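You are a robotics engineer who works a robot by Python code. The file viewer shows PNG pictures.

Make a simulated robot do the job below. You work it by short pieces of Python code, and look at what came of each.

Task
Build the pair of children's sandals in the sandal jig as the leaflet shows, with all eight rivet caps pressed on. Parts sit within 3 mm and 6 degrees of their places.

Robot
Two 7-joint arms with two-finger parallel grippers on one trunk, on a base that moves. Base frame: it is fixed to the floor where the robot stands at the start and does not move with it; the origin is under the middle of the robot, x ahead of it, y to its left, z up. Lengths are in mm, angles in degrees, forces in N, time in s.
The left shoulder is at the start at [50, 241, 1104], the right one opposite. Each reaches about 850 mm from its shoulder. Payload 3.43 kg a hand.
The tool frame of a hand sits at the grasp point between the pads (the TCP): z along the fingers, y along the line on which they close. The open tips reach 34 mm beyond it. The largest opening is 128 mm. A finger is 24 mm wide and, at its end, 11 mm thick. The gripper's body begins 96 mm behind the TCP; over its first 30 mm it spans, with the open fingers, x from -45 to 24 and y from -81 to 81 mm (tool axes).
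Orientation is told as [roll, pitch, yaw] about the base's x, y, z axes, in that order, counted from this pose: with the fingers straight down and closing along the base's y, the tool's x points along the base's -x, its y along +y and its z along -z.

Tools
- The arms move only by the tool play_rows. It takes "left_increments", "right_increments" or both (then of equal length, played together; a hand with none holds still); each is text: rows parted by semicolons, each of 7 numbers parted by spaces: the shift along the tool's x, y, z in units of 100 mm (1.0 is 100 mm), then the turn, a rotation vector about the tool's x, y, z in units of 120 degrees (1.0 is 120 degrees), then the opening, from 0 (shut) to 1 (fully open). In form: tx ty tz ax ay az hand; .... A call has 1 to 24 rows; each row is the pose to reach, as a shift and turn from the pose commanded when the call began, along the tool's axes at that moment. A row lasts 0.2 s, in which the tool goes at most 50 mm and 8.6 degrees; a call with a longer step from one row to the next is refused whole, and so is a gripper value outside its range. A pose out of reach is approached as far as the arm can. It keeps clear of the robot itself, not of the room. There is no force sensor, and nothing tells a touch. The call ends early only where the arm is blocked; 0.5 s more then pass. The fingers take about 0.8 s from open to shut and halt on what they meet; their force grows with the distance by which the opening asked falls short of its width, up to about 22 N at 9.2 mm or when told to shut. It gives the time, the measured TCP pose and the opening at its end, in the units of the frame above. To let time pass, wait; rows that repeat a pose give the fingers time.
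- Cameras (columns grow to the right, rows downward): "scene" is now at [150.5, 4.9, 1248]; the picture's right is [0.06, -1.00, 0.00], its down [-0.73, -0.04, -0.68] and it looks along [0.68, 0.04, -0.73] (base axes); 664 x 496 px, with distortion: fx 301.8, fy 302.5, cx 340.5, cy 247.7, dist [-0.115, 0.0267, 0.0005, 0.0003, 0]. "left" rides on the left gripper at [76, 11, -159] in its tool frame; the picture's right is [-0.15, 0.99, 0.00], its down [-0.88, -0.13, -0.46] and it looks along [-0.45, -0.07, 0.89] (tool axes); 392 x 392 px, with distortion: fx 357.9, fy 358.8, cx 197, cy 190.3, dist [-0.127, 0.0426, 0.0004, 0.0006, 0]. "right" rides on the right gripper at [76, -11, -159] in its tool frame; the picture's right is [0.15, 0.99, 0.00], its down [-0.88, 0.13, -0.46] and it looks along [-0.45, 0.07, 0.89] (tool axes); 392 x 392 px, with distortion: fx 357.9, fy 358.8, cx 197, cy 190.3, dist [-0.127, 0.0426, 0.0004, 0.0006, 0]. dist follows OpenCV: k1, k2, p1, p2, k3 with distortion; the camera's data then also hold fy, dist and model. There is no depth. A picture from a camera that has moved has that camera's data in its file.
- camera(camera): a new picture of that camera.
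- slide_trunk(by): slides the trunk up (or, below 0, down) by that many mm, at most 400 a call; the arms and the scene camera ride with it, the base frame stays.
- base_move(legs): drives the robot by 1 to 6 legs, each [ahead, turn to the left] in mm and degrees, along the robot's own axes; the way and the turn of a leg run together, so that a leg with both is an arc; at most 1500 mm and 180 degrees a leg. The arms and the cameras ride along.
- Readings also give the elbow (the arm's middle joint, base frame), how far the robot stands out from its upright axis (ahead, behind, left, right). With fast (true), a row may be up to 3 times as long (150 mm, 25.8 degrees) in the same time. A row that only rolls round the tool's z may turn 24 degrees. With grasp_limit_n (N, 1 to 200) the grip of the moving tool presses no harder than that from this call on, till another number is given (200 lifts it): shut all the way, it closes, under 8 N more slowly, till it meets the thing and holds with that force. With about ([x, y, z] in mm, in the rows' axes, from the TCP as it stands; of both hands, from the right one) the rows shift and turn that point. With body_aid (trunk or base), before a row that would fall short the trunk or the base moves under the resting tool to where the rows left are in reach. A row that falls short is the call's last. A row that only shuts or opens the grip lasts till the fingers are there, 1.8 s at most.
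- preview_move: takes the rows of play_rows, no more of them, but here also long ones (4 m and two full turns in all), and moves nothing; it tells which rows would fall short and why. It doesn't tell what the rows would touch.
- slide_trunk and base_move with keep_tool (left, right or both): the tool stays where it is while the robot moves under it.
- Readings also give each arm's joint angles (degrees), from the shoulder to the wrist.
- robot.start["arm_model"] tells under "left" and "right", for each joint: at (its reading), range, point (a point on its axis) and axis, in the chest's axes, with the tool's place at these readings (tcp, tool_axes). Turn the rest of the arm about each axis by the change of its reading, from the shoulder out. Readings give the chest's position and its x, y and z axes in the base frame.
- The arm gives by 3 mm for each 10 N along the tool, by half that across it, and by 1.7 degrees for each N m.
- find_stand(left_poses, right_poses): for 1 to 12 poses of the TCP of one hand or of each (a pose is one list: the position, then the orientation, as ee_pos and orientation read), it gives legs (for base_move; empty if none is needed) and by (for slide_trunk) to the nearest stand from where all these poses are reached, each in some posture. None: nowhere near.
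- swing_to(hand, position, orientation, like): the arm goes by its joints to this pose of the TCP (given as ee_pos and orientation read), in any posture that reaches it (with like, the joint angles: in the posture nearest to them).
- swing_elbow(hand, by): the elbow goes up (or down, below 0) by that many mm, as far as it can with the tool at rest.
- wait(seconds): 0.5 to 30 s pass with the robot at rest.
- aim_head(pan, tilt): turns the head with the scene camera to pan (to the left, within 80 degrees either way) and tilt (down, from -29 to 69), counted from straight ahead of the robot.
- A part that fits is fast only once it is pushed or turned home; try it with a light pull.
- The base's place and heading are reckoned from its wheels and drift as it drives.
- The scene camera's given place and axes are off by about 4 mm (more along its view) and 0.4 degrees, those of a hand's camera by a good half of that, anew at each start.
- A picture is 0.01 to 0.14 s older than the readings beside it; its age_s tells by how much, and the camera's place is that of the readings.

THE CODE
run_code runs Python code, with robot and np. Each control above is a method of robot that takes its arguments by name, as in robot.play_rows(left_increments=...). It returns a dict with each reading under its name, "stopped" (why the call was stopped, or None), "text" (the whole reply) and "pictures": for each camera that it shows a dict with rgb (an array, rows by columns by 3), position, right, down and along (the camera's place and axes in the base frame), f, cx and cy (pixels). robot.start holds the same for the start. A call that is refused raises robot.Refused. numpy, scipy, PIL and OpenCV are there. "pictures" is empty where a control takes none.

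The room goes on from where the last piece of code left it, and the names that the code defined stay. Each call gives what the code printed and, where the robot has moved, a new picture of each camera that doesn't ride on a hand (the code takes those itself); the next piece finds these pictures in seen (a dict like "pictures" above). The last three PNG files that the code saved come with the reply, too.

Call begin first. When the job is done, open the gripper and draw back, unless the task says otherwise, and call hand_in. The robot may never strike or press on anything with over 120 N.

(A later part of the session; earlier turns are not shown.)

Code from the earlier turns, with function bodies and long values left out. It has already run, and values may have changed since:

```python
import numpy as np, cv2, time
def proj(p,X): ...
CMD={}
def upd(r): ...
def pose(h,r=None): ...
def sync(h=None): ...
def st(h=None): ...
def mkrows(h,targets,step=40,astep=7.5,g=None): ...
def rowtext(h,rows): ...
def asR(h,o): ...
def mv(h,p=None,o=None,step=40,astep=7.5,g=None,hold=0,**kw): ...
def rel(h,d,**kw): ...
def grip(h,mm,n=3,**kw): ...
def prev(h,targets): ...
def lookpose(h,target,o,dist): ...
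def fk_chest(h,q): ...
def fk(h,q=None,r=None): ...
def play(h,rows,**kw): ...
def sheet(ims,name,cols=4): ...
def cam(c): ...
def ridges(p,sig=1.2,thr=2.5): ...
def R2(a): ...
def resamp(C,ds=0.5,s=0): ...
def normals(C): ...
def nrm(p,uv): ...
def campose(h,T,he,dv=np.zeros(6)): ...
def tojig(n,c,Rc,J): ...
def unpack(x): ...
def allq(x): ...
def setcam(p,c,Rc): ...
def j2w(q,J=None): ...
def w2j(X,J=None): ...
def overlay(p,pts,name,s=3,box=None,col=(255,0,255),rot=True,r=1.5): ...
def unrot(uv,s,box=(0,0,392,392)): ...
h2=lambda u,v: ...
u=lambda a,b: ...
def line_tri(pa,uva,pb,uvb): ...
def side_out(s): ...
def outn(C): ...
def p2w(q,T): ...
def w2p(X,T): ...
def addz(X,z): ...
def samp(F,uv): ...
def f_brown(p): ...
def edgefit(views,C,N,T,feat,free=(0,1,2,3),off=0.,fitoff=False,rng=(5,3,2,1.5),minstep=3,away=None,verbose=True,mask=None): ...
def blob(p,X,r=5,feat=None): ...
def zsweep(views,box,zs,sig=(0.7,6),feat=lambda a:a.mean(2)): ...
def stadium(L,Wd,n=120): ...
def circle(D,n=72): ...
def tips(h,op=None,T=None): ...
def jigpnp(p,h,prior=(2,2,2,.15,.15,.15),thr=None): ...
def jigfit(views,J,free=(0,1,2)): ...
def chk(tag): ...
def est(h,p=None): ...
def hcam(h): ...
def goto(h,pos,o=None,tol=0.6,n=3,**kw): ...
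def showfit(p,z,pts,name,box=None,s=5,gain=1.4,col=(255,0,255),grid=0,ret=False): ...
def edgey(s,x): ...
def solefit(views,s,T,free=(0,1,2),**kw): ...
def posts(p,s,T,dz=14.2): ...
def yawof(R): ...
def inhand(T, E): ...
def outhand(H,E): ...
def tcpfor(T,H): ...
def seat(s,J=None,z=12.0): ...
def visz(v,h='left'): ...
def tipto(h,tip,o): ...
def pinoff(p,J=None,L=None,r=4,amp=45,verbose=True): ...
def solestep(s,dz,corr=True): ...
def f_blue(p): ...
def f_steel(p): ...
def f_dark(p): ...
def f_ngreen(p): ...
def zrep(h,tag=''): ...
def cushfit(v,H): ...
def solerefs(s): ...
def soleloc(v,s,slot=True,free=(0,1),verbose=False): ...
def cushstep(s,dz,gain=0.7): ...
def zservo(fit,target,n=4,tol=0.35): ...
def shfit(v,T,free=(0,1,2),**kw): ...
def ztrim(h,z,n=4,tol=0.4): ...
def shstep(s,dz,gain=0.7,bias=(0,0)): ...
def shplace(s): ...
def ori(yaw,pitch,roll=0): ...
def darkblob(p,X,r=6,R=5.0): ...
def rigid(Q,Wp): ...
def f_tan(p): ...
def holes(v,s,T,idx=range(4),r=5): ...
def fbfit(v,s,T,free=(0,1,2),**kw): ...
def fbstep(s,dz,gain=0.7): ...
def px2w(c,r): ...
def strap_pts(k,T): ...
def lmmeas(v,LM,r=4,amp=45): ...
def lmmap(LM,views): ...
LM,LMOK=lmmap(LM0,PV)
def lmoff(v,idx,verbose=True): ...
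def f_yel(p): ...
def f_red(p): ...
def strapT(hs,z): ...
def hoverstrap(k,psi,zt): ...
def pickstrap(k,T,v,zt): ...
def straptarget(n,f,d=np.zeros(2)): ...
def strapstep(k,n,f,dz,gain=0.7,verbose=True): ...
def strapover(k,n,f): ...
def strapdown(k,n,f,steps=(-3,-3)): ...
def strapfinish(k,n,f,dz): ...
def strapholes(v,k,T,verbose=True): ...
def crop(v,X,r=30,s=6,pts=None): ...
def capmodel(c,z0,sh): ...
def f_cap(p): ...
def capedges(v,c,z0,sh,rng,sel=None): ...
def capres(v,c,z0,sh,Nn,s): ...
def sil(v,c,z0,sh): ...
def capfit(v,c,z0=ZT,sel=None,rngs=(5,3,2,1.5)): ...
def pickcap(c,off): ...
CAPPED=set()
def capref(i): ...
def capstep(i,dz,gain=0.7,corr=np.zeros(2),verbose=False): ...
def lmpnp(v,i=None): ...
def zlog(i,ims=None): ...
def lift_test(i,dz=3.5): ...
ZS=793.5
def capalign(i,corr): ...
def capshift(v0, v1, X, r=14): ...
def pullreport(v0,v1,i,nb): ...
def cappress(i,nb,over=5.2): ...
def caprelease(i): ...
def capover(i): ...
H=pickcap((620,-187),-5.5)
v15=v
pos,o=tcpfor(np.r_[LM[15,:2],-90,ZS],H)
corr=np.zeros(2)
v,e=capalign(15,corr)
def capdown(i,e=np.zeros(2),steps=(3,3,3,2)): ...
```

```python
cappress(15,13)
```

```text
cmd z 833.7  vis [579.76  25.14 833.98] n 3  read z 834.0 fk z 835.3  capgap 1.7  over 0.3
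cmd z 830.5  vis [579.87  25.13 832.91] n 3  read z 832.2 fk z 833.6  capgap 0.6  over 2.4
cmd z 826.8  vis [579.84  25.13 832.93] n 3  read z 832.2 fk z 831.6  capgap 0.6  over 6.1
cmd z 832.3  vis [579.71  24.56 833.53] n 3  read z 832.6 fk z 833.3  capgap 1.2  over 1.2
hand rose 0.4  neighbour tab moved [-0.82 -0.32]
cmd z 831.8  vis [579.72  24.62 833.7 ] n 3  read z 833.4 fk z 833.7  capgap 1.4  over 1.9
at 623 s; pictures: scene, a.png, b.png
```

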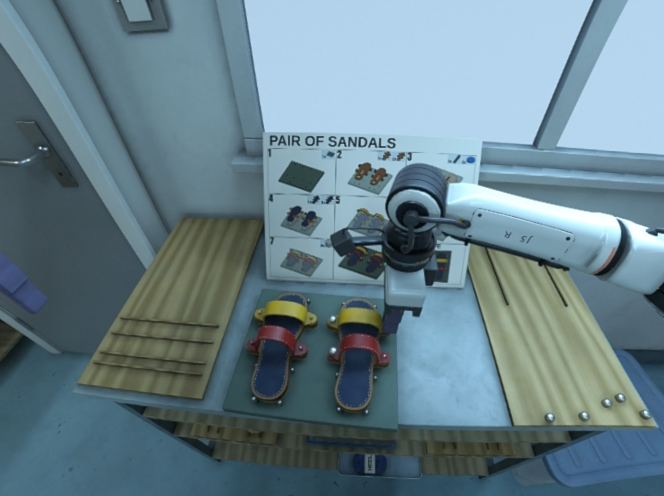

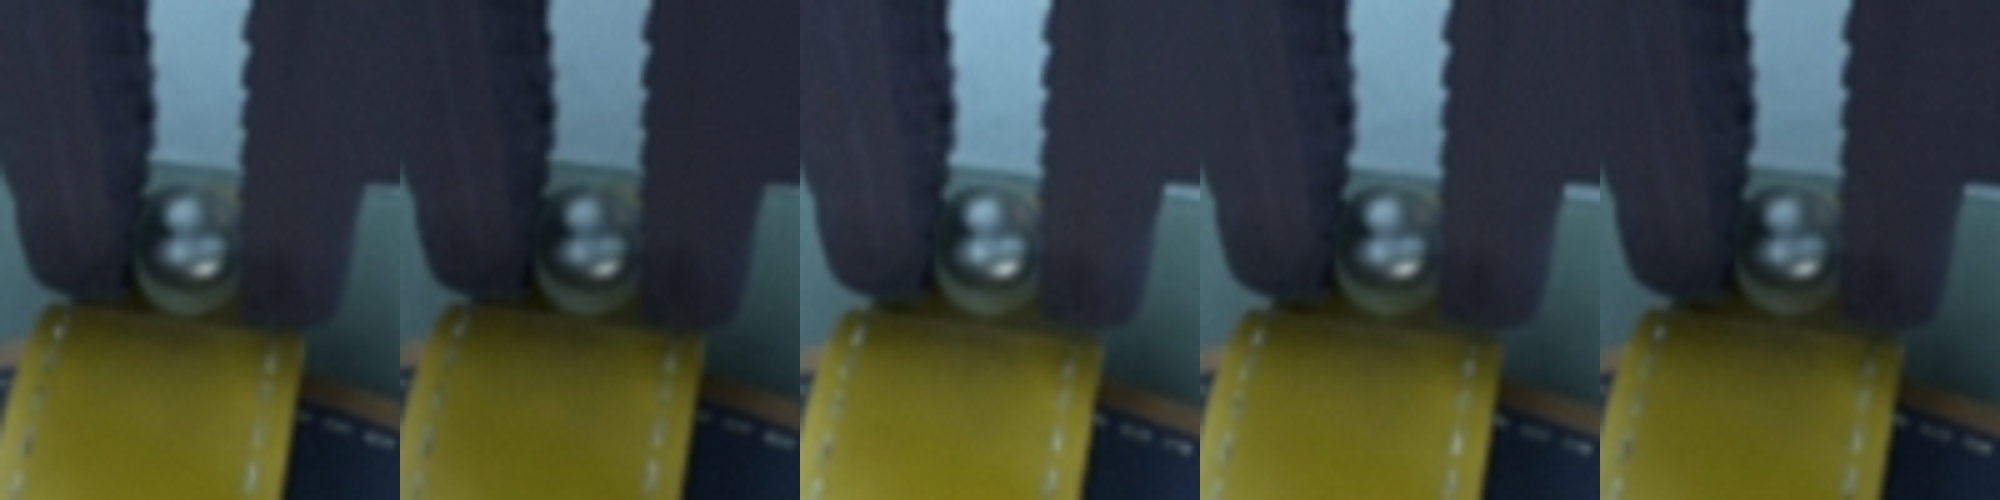

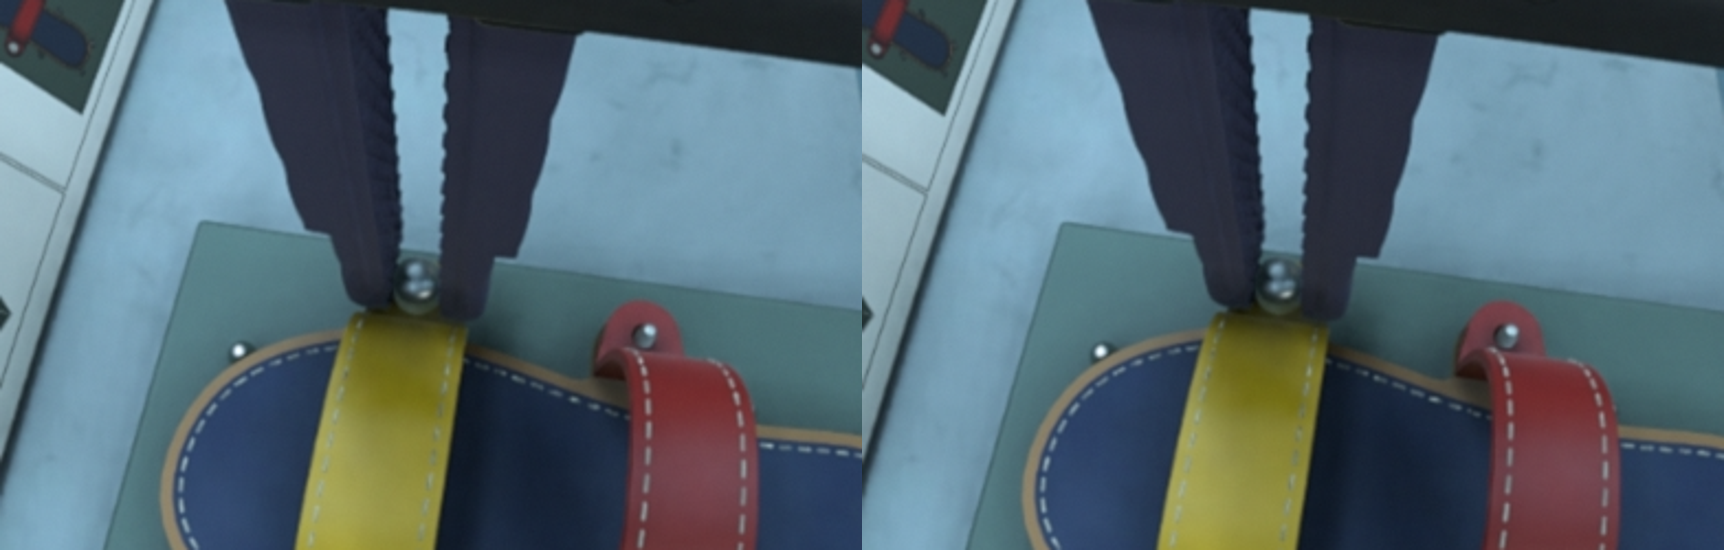

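```python
def pshift(v0,v1,X,r=22):
    uv=proj(v0,np.array([X],float)).reshape(2); u0,w0=np.round(uv).astype(int)
    a,b=[cv2.resize(q['rgb'].astype(np.float32).mean(2)[max(w0-r,0):w0+r,max(u0-r,0):u0+r],None,fx=5,fy=5,interpolation=cv2.INTER_CUBIC) for q in (v0,v1)]
    m=35; res=cv2.matchTemplate(b,a[m:-m,m:-m],cv2.TM_CCOEFF_NORMED); k=np.unravel_index(res.argmax(),res.shape)
    return ((np.array(k)[::-1]-m)/5.).tolist(),round(float(res.max()),2)
def pull(i,pts,dz=5.5):
    zb=CMD['right'][0][2]; z0=pose('right')[0][2]
    v0,v1=lift_test(i,dz); print('read rise',round(pose('right')[0][2]-z0,1))
    for k,X in pts.items(): print(k,pshift(v0,v1,X))
    mv('right',np.r_[CMD['right'][0][:2],zb-0.3],step=2,hold=1); zlog(i)
    sheet([overlay(q,None,None,2.2,(0,0,392,250)) for q in (v0,v1)],'b.png',2)
    return v0,v1
print(LM[:12].round(1))
v0,v1=pull(15,dict(cap=np.r_[LM[15,:2],800],tab13=np.r_[LM[13,:2],797],toe=[635,55,790],pin=LM[2],jigcorner=[655,-1,770]),6)
```

```text
[[626.8 110.6 785.3]
 [626.6 179.  785.3]
 [626.   50.8 785.1]
 [625.6 238.8 785.1]
 [488.4 108.3 785.1]
 [488.1 181.2 785.1]
 [489.2  46.  784.8]
 [488.5 243.2 784.8]
 [435.   99.6 785. ]
 [434.6 189.6 785. ]
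 [434.4  57.7 785. ]
 [434.7 231.5 785. ]]
read rise 3.8
cap ([0.0, -0.2], 0.97)
tab13 ([0.4, -1.0], 0.93)
toe ([-2.0, 1.8], 0.91)
pin ([-0.6, -0.6], 0.75)
jigcorner ([-1.2, -2.2], 0.99)
cmd z 831.5  vis [580.46  24.24 832.75] n 4  read z 833.5 fk z 833.6  capgap 0.4  over 1.2
at 626 s; pictures: scene, b.png
```

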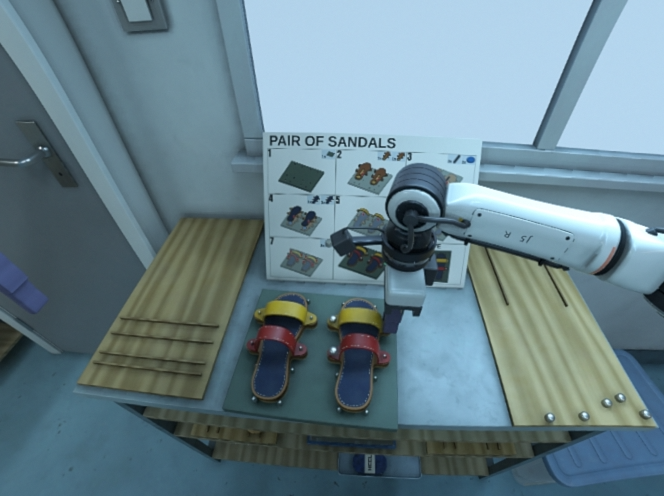

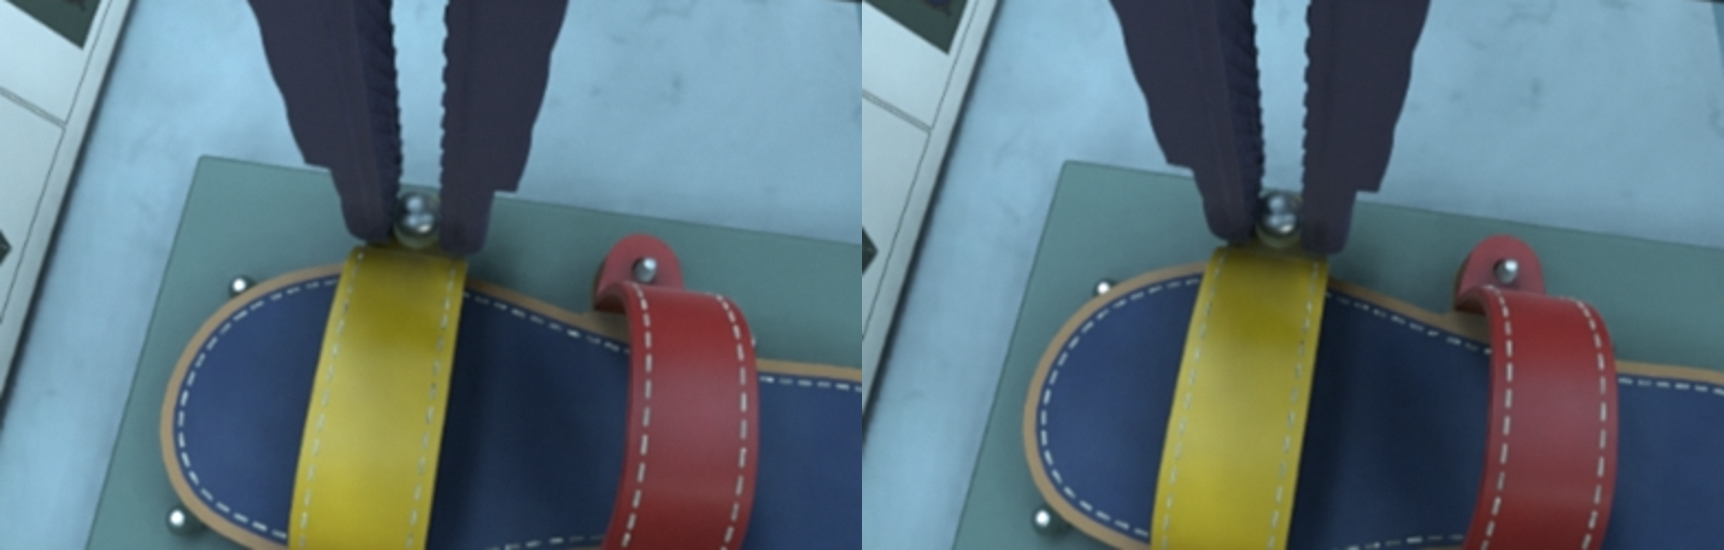

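```python
v=caprelease(15); overlay(v,LM,'a.png',3,(0,0,392,250))
H=pickcap((446,-229),-5.5); print(H)
```

```text
lm [(0, -1.1, -0.1), (2, -1.0, 0.2), (6, -0.9, -0.0), (13, -0.2, -0.3)]
cap [ 446.59 -230.1 ] 0.11 47
before [ -5.64   0.4   -0.08 -39.16] 0.09 25  cmd [ 447.5 -237.8  805.8] read [ 445.8 -235.5  804.5] fk [ 446.1 -235.5  804.9]
open 12.0
closed [ -5.54   0.26  -0.05 -39.16] 0.01 10
lifted [ -5.63   0.57  -0.04 -39.16] 0.31 28
[ -5.6401178    0.2         -0.08155497 -39.15910057]
at 637 s; pictures: scene, a.png, b.png
```

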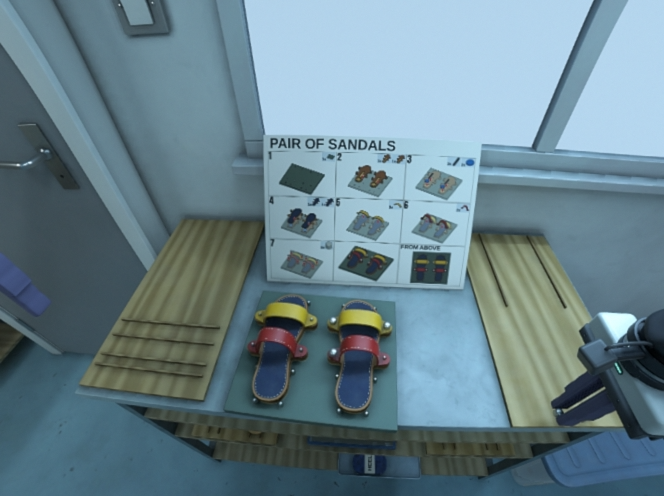

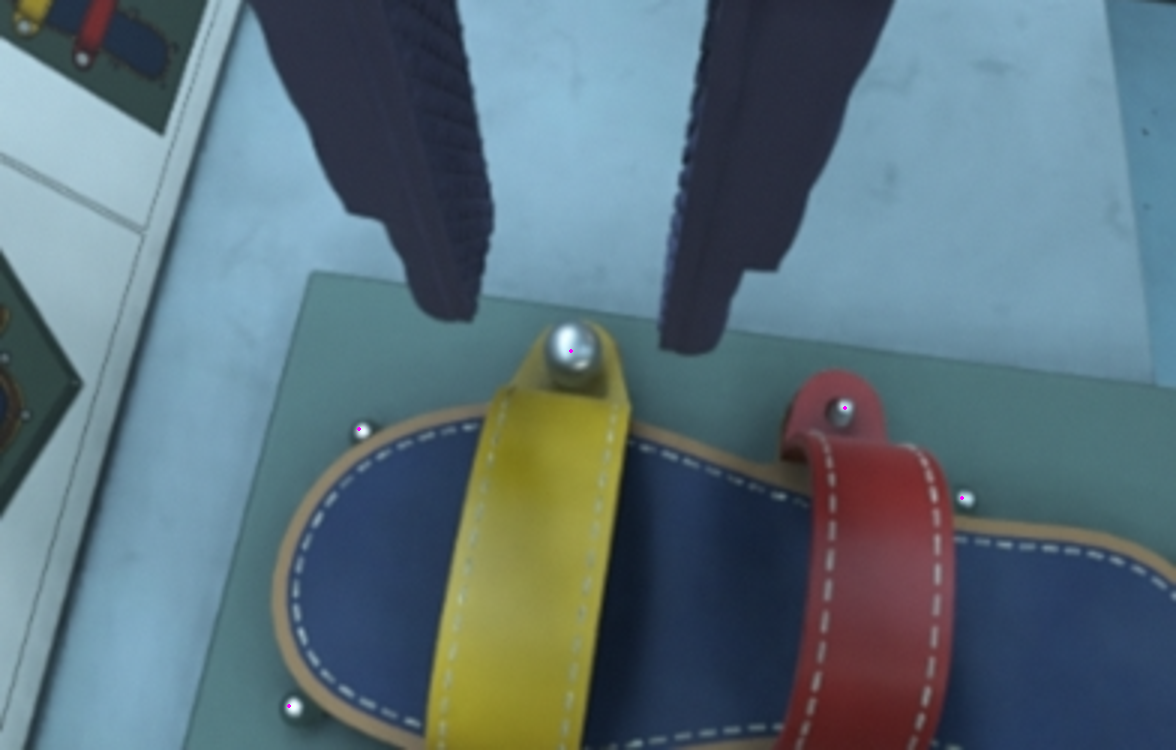

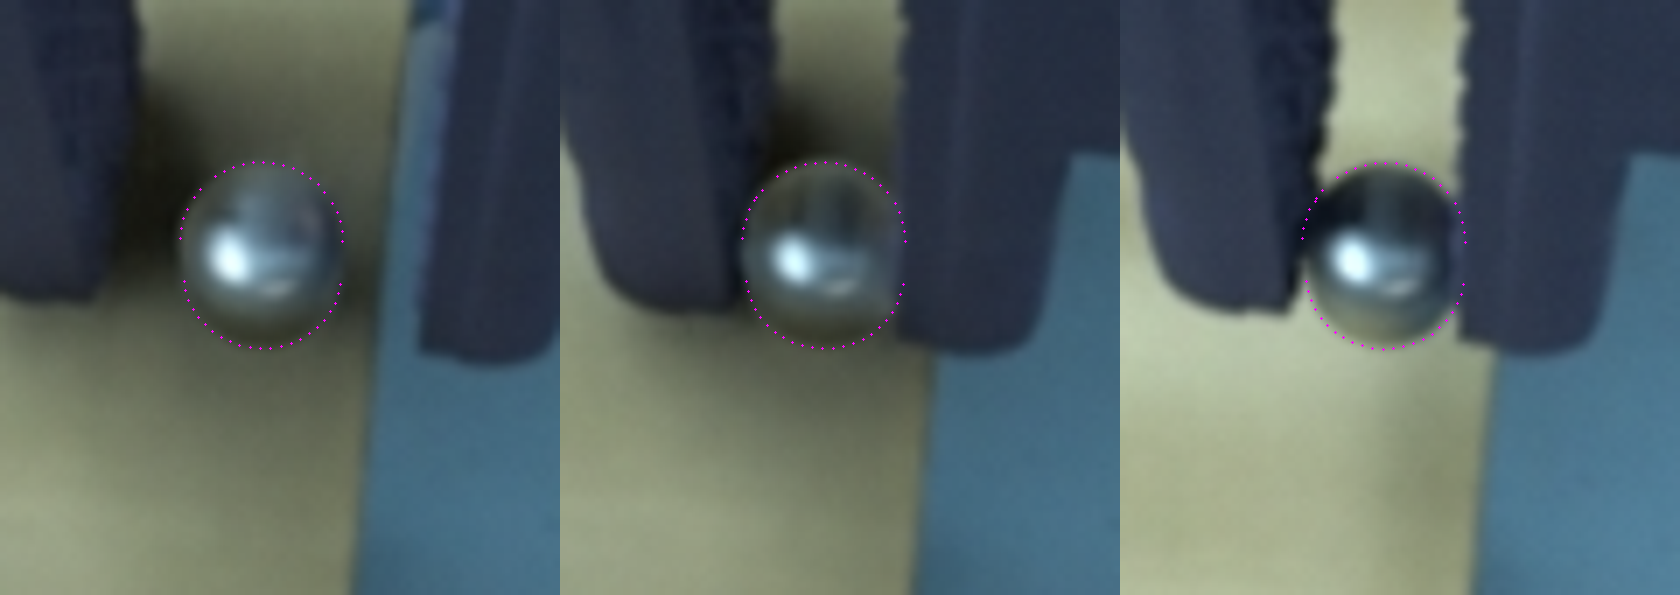

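```python
H[0]=-5.6; H[1]=0.2
def capover2(i,dy=-12):
    pos,o=tcpfor(np.r_[LM[i,:2],-90,ZS],H)
    mv('right',np.r_[CMD['right'][0][:2],905],step=25); mv('right',np.r_[pos[:2]+[0,dy],905],[0,0,-90],step=45); mv('right',pos+[0,dy,39],step=15,hold=2)
    v,corr=capref(i); print('corr',corr.round(2))
    return v,corr
def capin(i,v,corr):
    d=lmoff(v,[j for j in range(20) if j!=i and j not in CAPPED],False)
    pos,o=tcpfor(np.r_[LM[i,:2]+d+corr,-90,ZS],H)
    rel('right',np.r_[pos[:2]-v['est'][0][:2],-3],step=8,hold=2)
    v1,e=capalign(i,corr)
    sheet([overlay(q,LM,None,2.4,(0,0,392,220)) for q in (v,v1)],'a.png',2)
    return v1,e
v,corr=capover2(13); overlay(v,LM,'a.png',3,(0,0,392,250))
```

```text
lm [(2, -0.2, -0.5), (6, -0.6, -0.4)]
post [-0.09 -0.83] landmarks [-0.38 -0.41]
corr [ 0.29 -0.41]
at 641 s; pictures: scene, a.png
```

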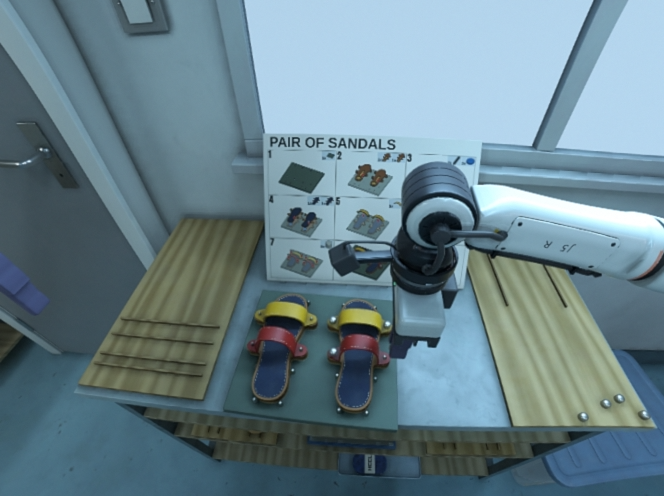

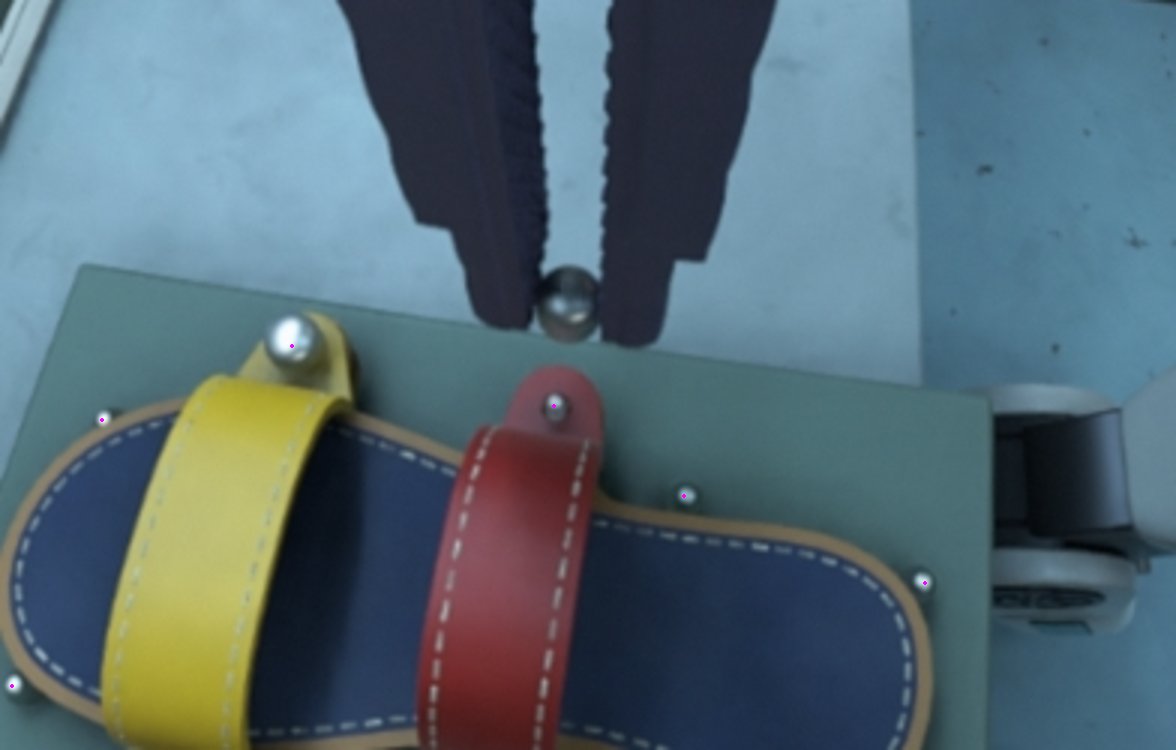

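```python
print(LMOK, lmmeas(v,LM[[0,2,6,10]],amp=20))
dd=lmmeas(v,LM[[2,6,10]],amp=20)
if not LMOK[10] and np.isfinite(dd).all():
    LM[10,:2]+=dd[2]-dd[:2].mean(0); LMOK[10]=True
corr=np.array([0.45,-0.4])
v1,e=capin(13,v,corr)
ok=capdown(13,e)
```

```text
[ True  True  True  True  True  True  True  True  True False False  True  True  True  True  True  True  True  True  True] [[        nan         nan]
 [-0.19013558 -0.45056366]
 [-0.56184552 -0.37816839]
 [ 0.38473327 -0.31645225]]
err [0.89 0.11] lm [-0.9  0. ] gap 35.8  cmd [522.3  27.1 868.7] read [521.1  29.4 868.5] fk [519.6  28.  868. ]
err [0.65 0.8 ] lm [-0.9 -0.1] gap 21.3  cmd [521.6  27.  853.7] read [520.3  29.4 854. ] fk [520.   28.6 854. ]
err [ 0.25 -0.66] lm [-0.9  0.1] gap 14.5  cmd [521.2  26.5 847.7] read [520.2  28.2 846. ] fk [519.3  27.4 847.8]
err [0.45 0.31] lm [-1.3 -0.1] gap 12.1  cmd [521.   26.9 844.9] read [519.7  29.5 844.6] fk [519.5  28.  844.2]
cmd z 844.9  vis [520.65  28.34 843.77] n 3  read z 844.6 fk z 844.2  capgap 11.1  over -1.1
cmd z 841.9  vis [520.64  28.47 841.43] n 3  read z 841.1 fk z 842.1  capgap 8.8  over -0.5
cmd z 838.9  vis [520.64  28.39 838.32] n 3  read z 837.7 fk z 838.6  capgap 5.7  over -0.6
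cmd z 835.9  vis [520.49  28.13 834.78] n 3  read z 835.1 fk z 834.6  capgap 2.1  over -1.1
cmd z 833.9  vis [520.36  28.03 832.6 ] n 3  read z 832.3 fk z 833.5  capgap -0.1  over -1.3
at 647 s; pictures: scene, a.png, c.png
```

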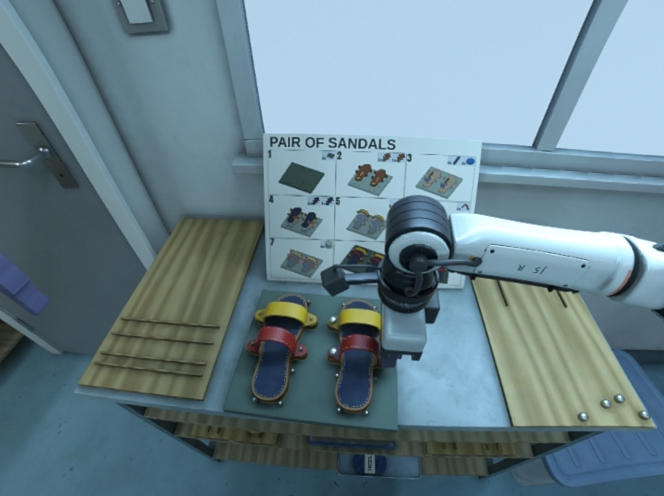

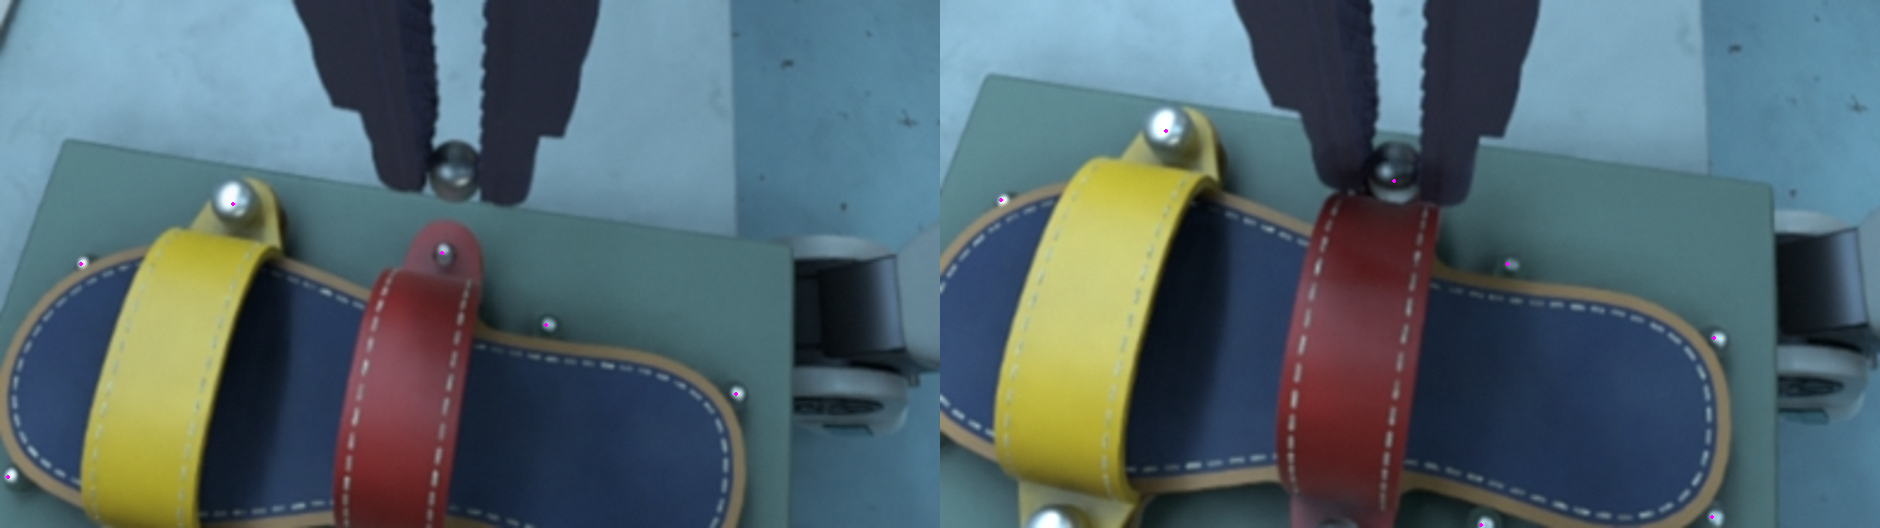

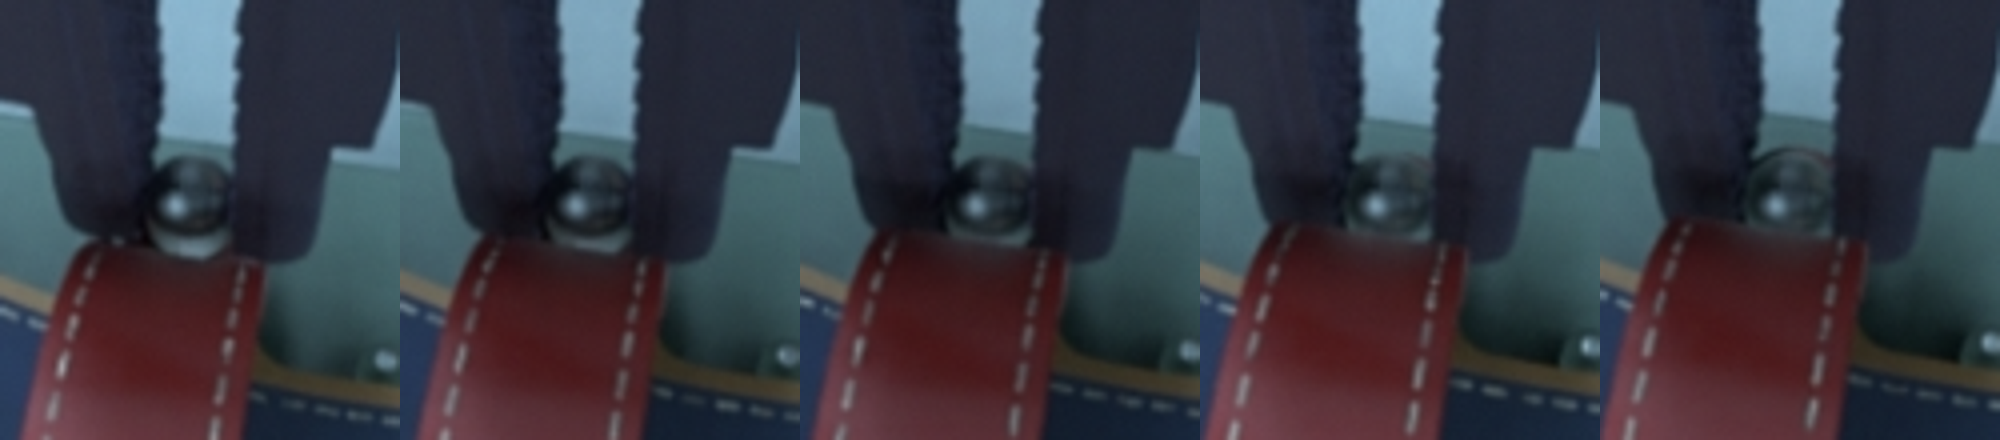

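```python
def cappress2(i,pts,over=5.8,dz=5):
    ims=[]; t=zlog(i); off=min(t[2]-CMD['right'][0][2],0); zstop=ZS-H[3]
    mv('right',np.r_[CMD['right'][0][:2],zstop-off-2],step=2.5,hold=1); zlog(i,ims)
    mv('right',np.r_[CMD['right'][0][:2],zstop-off-over],step=2,hold=3); t=zlog(i,ims)
    mv('right',np.r_[CMD['right'][0][:2],t[2]-off-0.3],step=3,hold=1); zlog(i,ims)
    v0,v1=pull(i,pts,dz); ims.append(v1)
    sheet([overlay(q,None,None,5,(160,100,240,200)) for q in ims],'a.png',5)
    return v0,v1
v0,v1=cappress2(13,dict(cap=np.r_[LM[13,:2],800],cap15=np.r_[LM[15,:2],800],heel=[452,52,790],jigcorner=[655,-1,770],jigcorner2=[415,-1,770]))
```

```text
cmd z 833.9  vis [520.35  28.04 832.62] n 3  read z 832.3 fk z 833.5  capgap -0.0  over -1.3
cmd z 832.0  vis [520.51  28.06 832.59] n 3  read z 832.2 fk z 832.5  capgap -0.1  over 0.6
cmd z 828.2  vis [520.41  28.06 832.61] n 3  read z 832.2 fk z 833.9  capgap -0.1  over 4.5
cmd z 833.6  vis [520.31  27.49 833.37] n 3  read z 833.2 fk z 834.2  capgap 0.7  over -0.2
read rise 5.1
cap ([0.2, -0.2], 0.91)
cap15 ([0.2, -0.6], 0.99)
heel ([-0.2, 0.8], 0.98)
jigcorner ([-2.8, -2.4], 1.0)
jigcorner2 ([2.4, -2.0], 0.98)
cmd z 833.3  vis [520.3   28.23 833.49] n 3  read z 833.7 fk z 832.8  capgap 0.8  over 0.2
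at 651 s; pictures: scene, b.png, a.png
```

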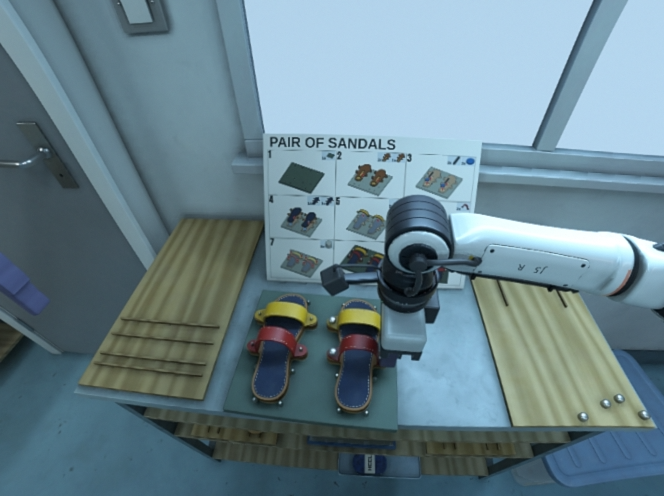

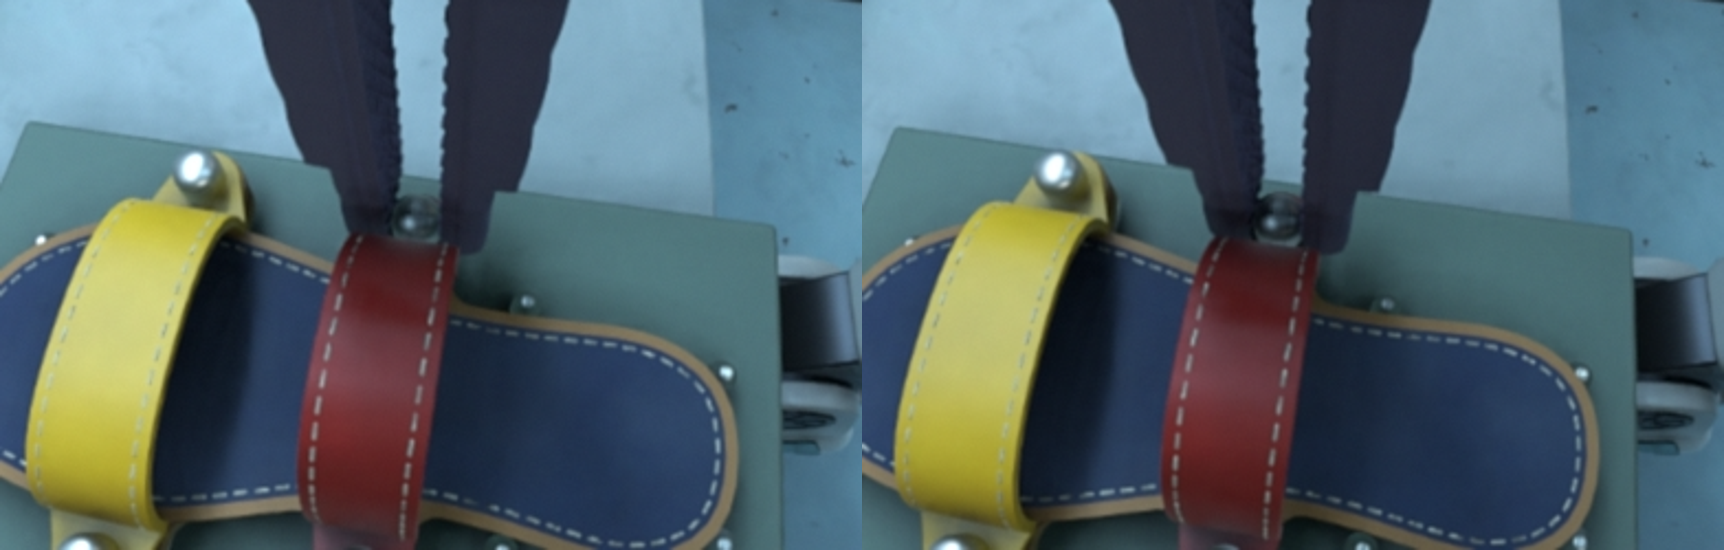

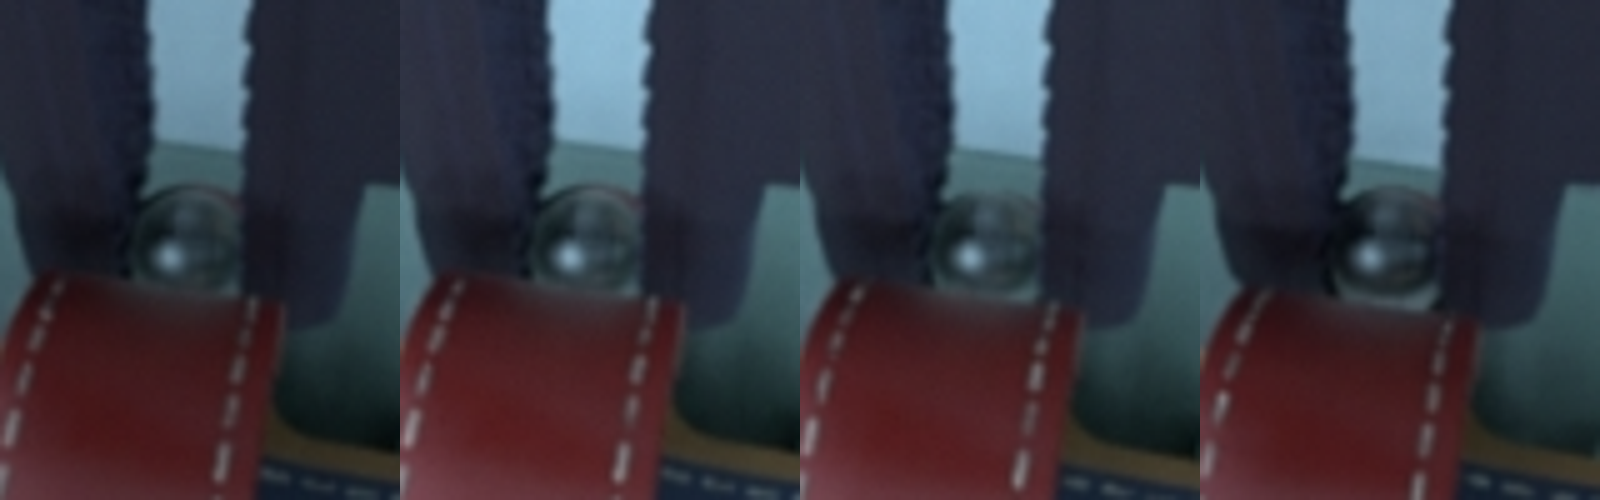

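```python
v=caprelease(13); overlay(v,LM,'a.png',3,(0,0,392,250))
rel('right',[0,0,35],step=20)
for i in (18,16):
    print(prev('right',[(np.r_[LM[i,:2]+[0,-5],905],[0,0,-90]),(np.r_[LM[i,:2]+[0,-5],826],[0,0,-90])]))
H=pickcap((451,-288),-5.5); print(H)
```

```text
lm [(0, -0.8, -0.1), (2, -0.6, -0.2), (6, -1.1, -0.2), (10, -1.0, -0.3)]
every row is in reach
every row is in reach
cap [ 450.95 -287.95] 0.11 42
before [ -5.88  -0.07  -0.03 -38.63] 0.1 27  cmd [ 452.  -295.3  805.8] read [ 451.6 -294.2  804.3] fk [ 451.4 -294.9  804.1]
open 12.1
closed [ -5.89   0.35  -0.04 -38.68] 0.09 12
lifted [ -5.9    0.23  -0.03 -38.63] 0.44 30
[ -5.87785937   0.2         -0.03089415 -38.62969653]
at 663 s; pictures: scene, a.png, b.png
```

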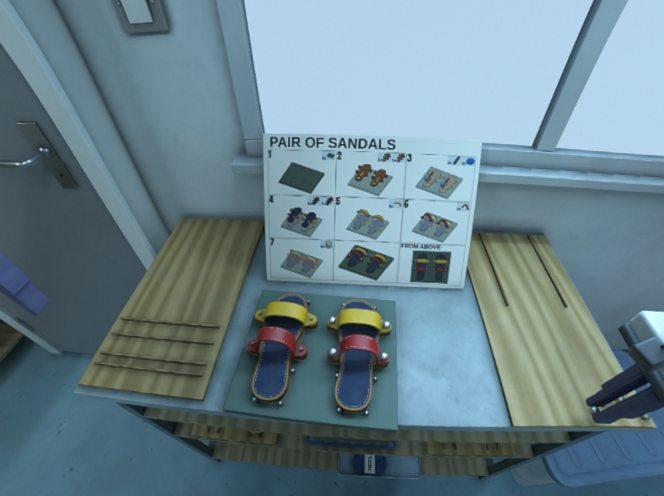

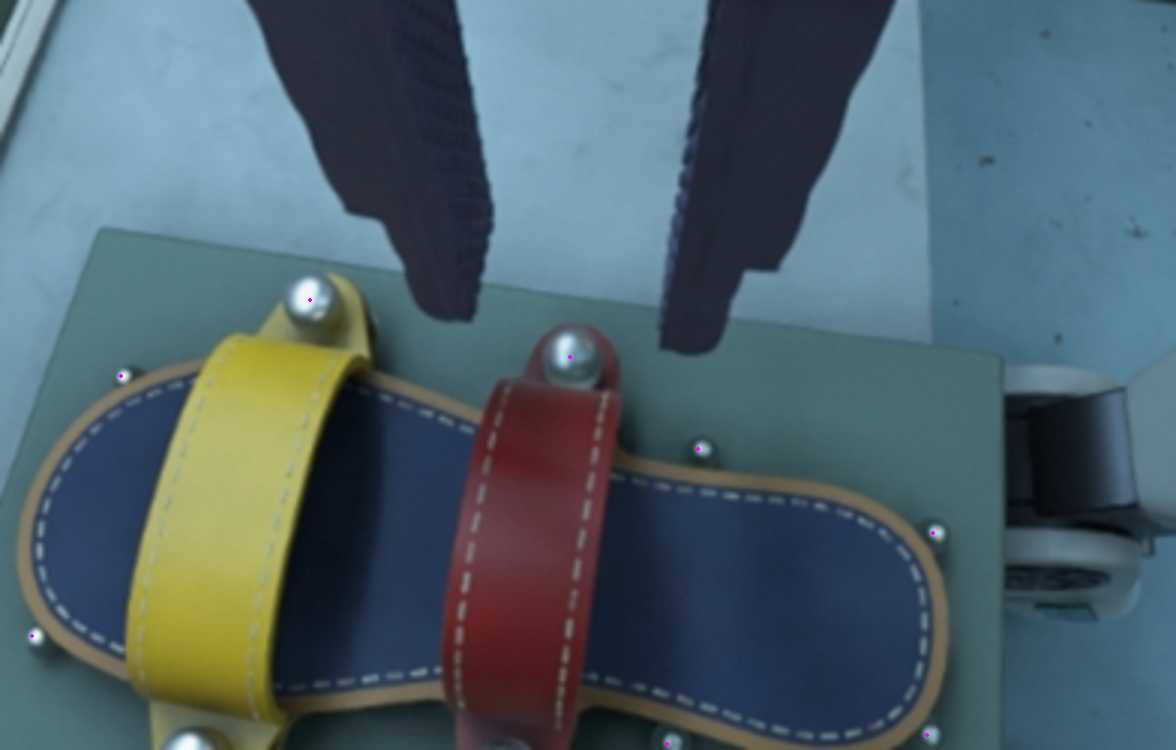

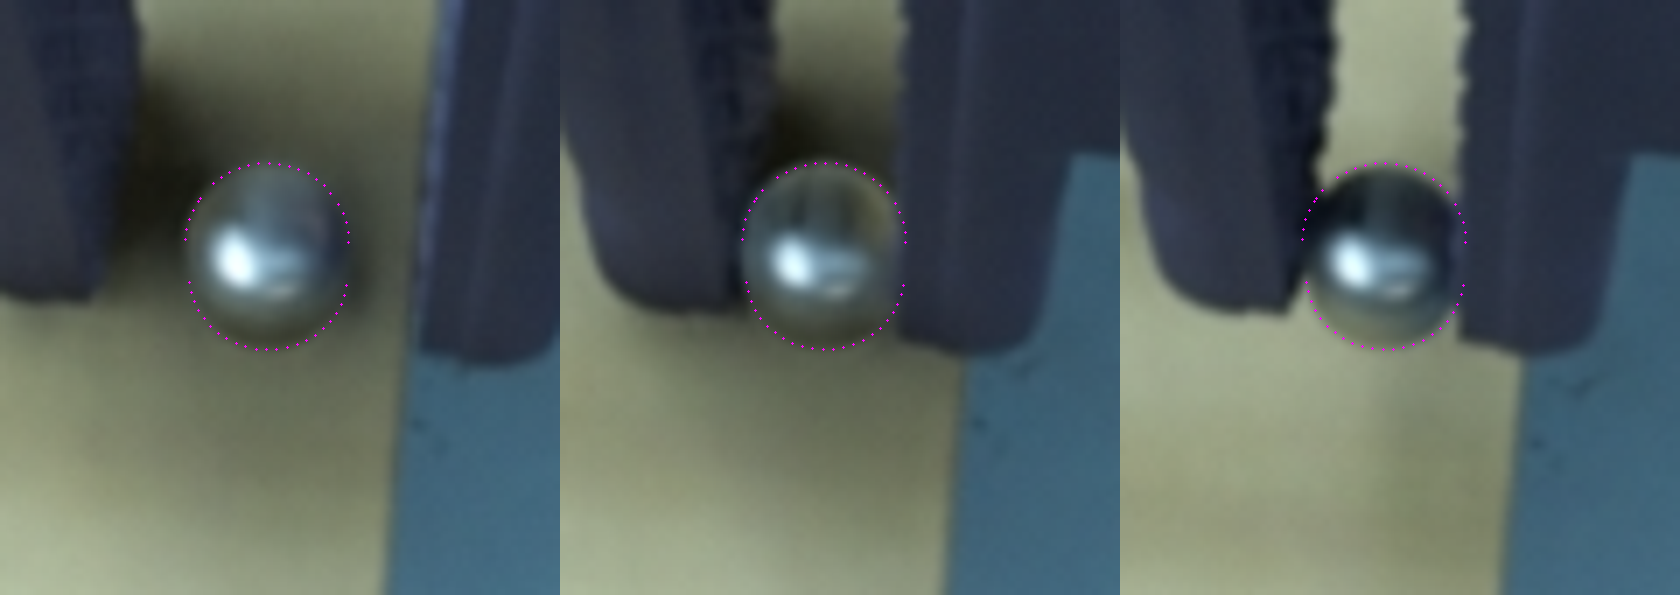

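```python
H[0]=-5.88; H[1]=0.2
v,corr=capover2(18,-10); overlay(v,LM,'a.png',3,(0,0,392,280))
```

```text
lm [(0, 3.7, 4.7), (1, -0.1, -0.3), (3, -0.3, -0.4), (4, -0.5, -0.5), (5, -0.3, -0.5), (6, -0.6, -0.9), (10, -1.2, -1.1), (16, 0.2, -0.3)]
post [ 0.41 -0.02] landmarks [-0.26 -0.49]
corr [0.67 0.47]
at 668 s; pictures: scene, a.png
```

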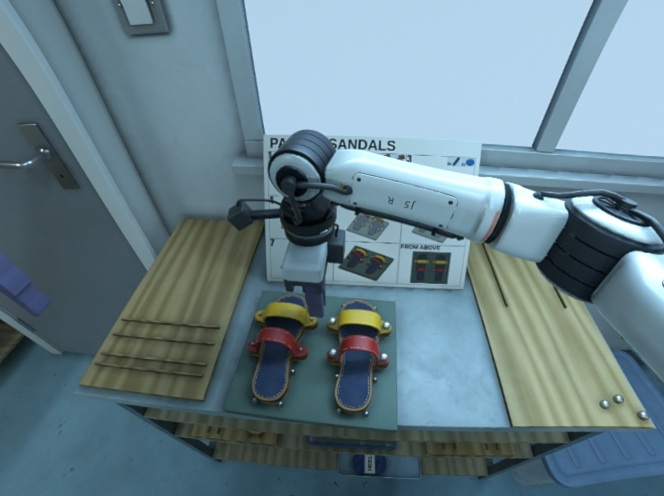

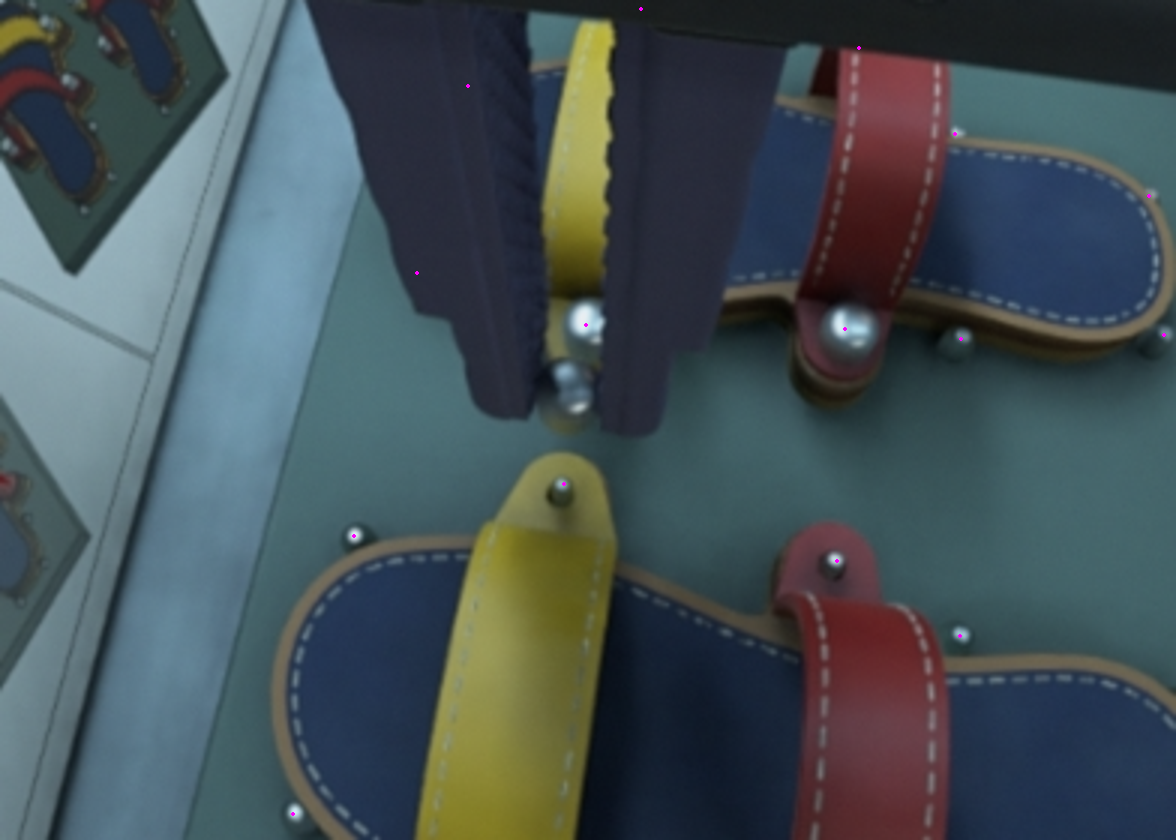

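```python
LM[16,:2]+=[0.45,0.1]
corr=np.array([0.6,0.35])
v1,e=capin(18,v,corr)
ok=capdown(18,e)
```

```text
err [-0.69 -0.09] lm [-0.2 -0.1] gap 35.8  cmd [580.7 156.1 868.1] read [580.1 159.4 867.4] fk [579.3 157.6 867.8]
err [-0.88 -0.11] lm [ 0.1 -0.4] gap 20.4  cmd [581.1 156.1 853.1] read [579.9 157.8 852. ] fk [579.3 157.8 852.2]
err [-0.17  0.68] lm [-0.4 -0.3] gap 14.9  cmd [581.8 156.2 847.1] read [580.3 159.7 846.6] fk [579.3 158.6 846.3]
err [-0.18 -0.45] lm [-0.2 -0.5] gap 11.5  cmd [581.9 155.7 844. ] read [578.9 156.8 843.2] fk [580.1 157.4 843.8]
cmd z 844.0  vis [580.21 158.02 843.81] n 5  read z 843.2 fk z 843.8  capgap 11.7  over -0.2
cmd z 841.0  vis [580.35 157.87 841.12] n 5  read z 842.3 fk z 840.8  capgap 9.0  over 0.1
cmd z 838.0  vis [580.26 157.93 838.24] n 5  read z 838.7 fk z 838.1  capgap 6.1  over 0.2
cmd z 835.0  vis [580.32 157.97 834.34] n 5  read z 834.3 fk z 834.2  capgap 2.2  over -0.7
cmd z 833.0  vis [580.35 157.89 832.16] n 5  read z 831.4 fk z 832.2  capgap 0.0  over -0.9
at 675 s; pictures: scene, a.png, c.png
```

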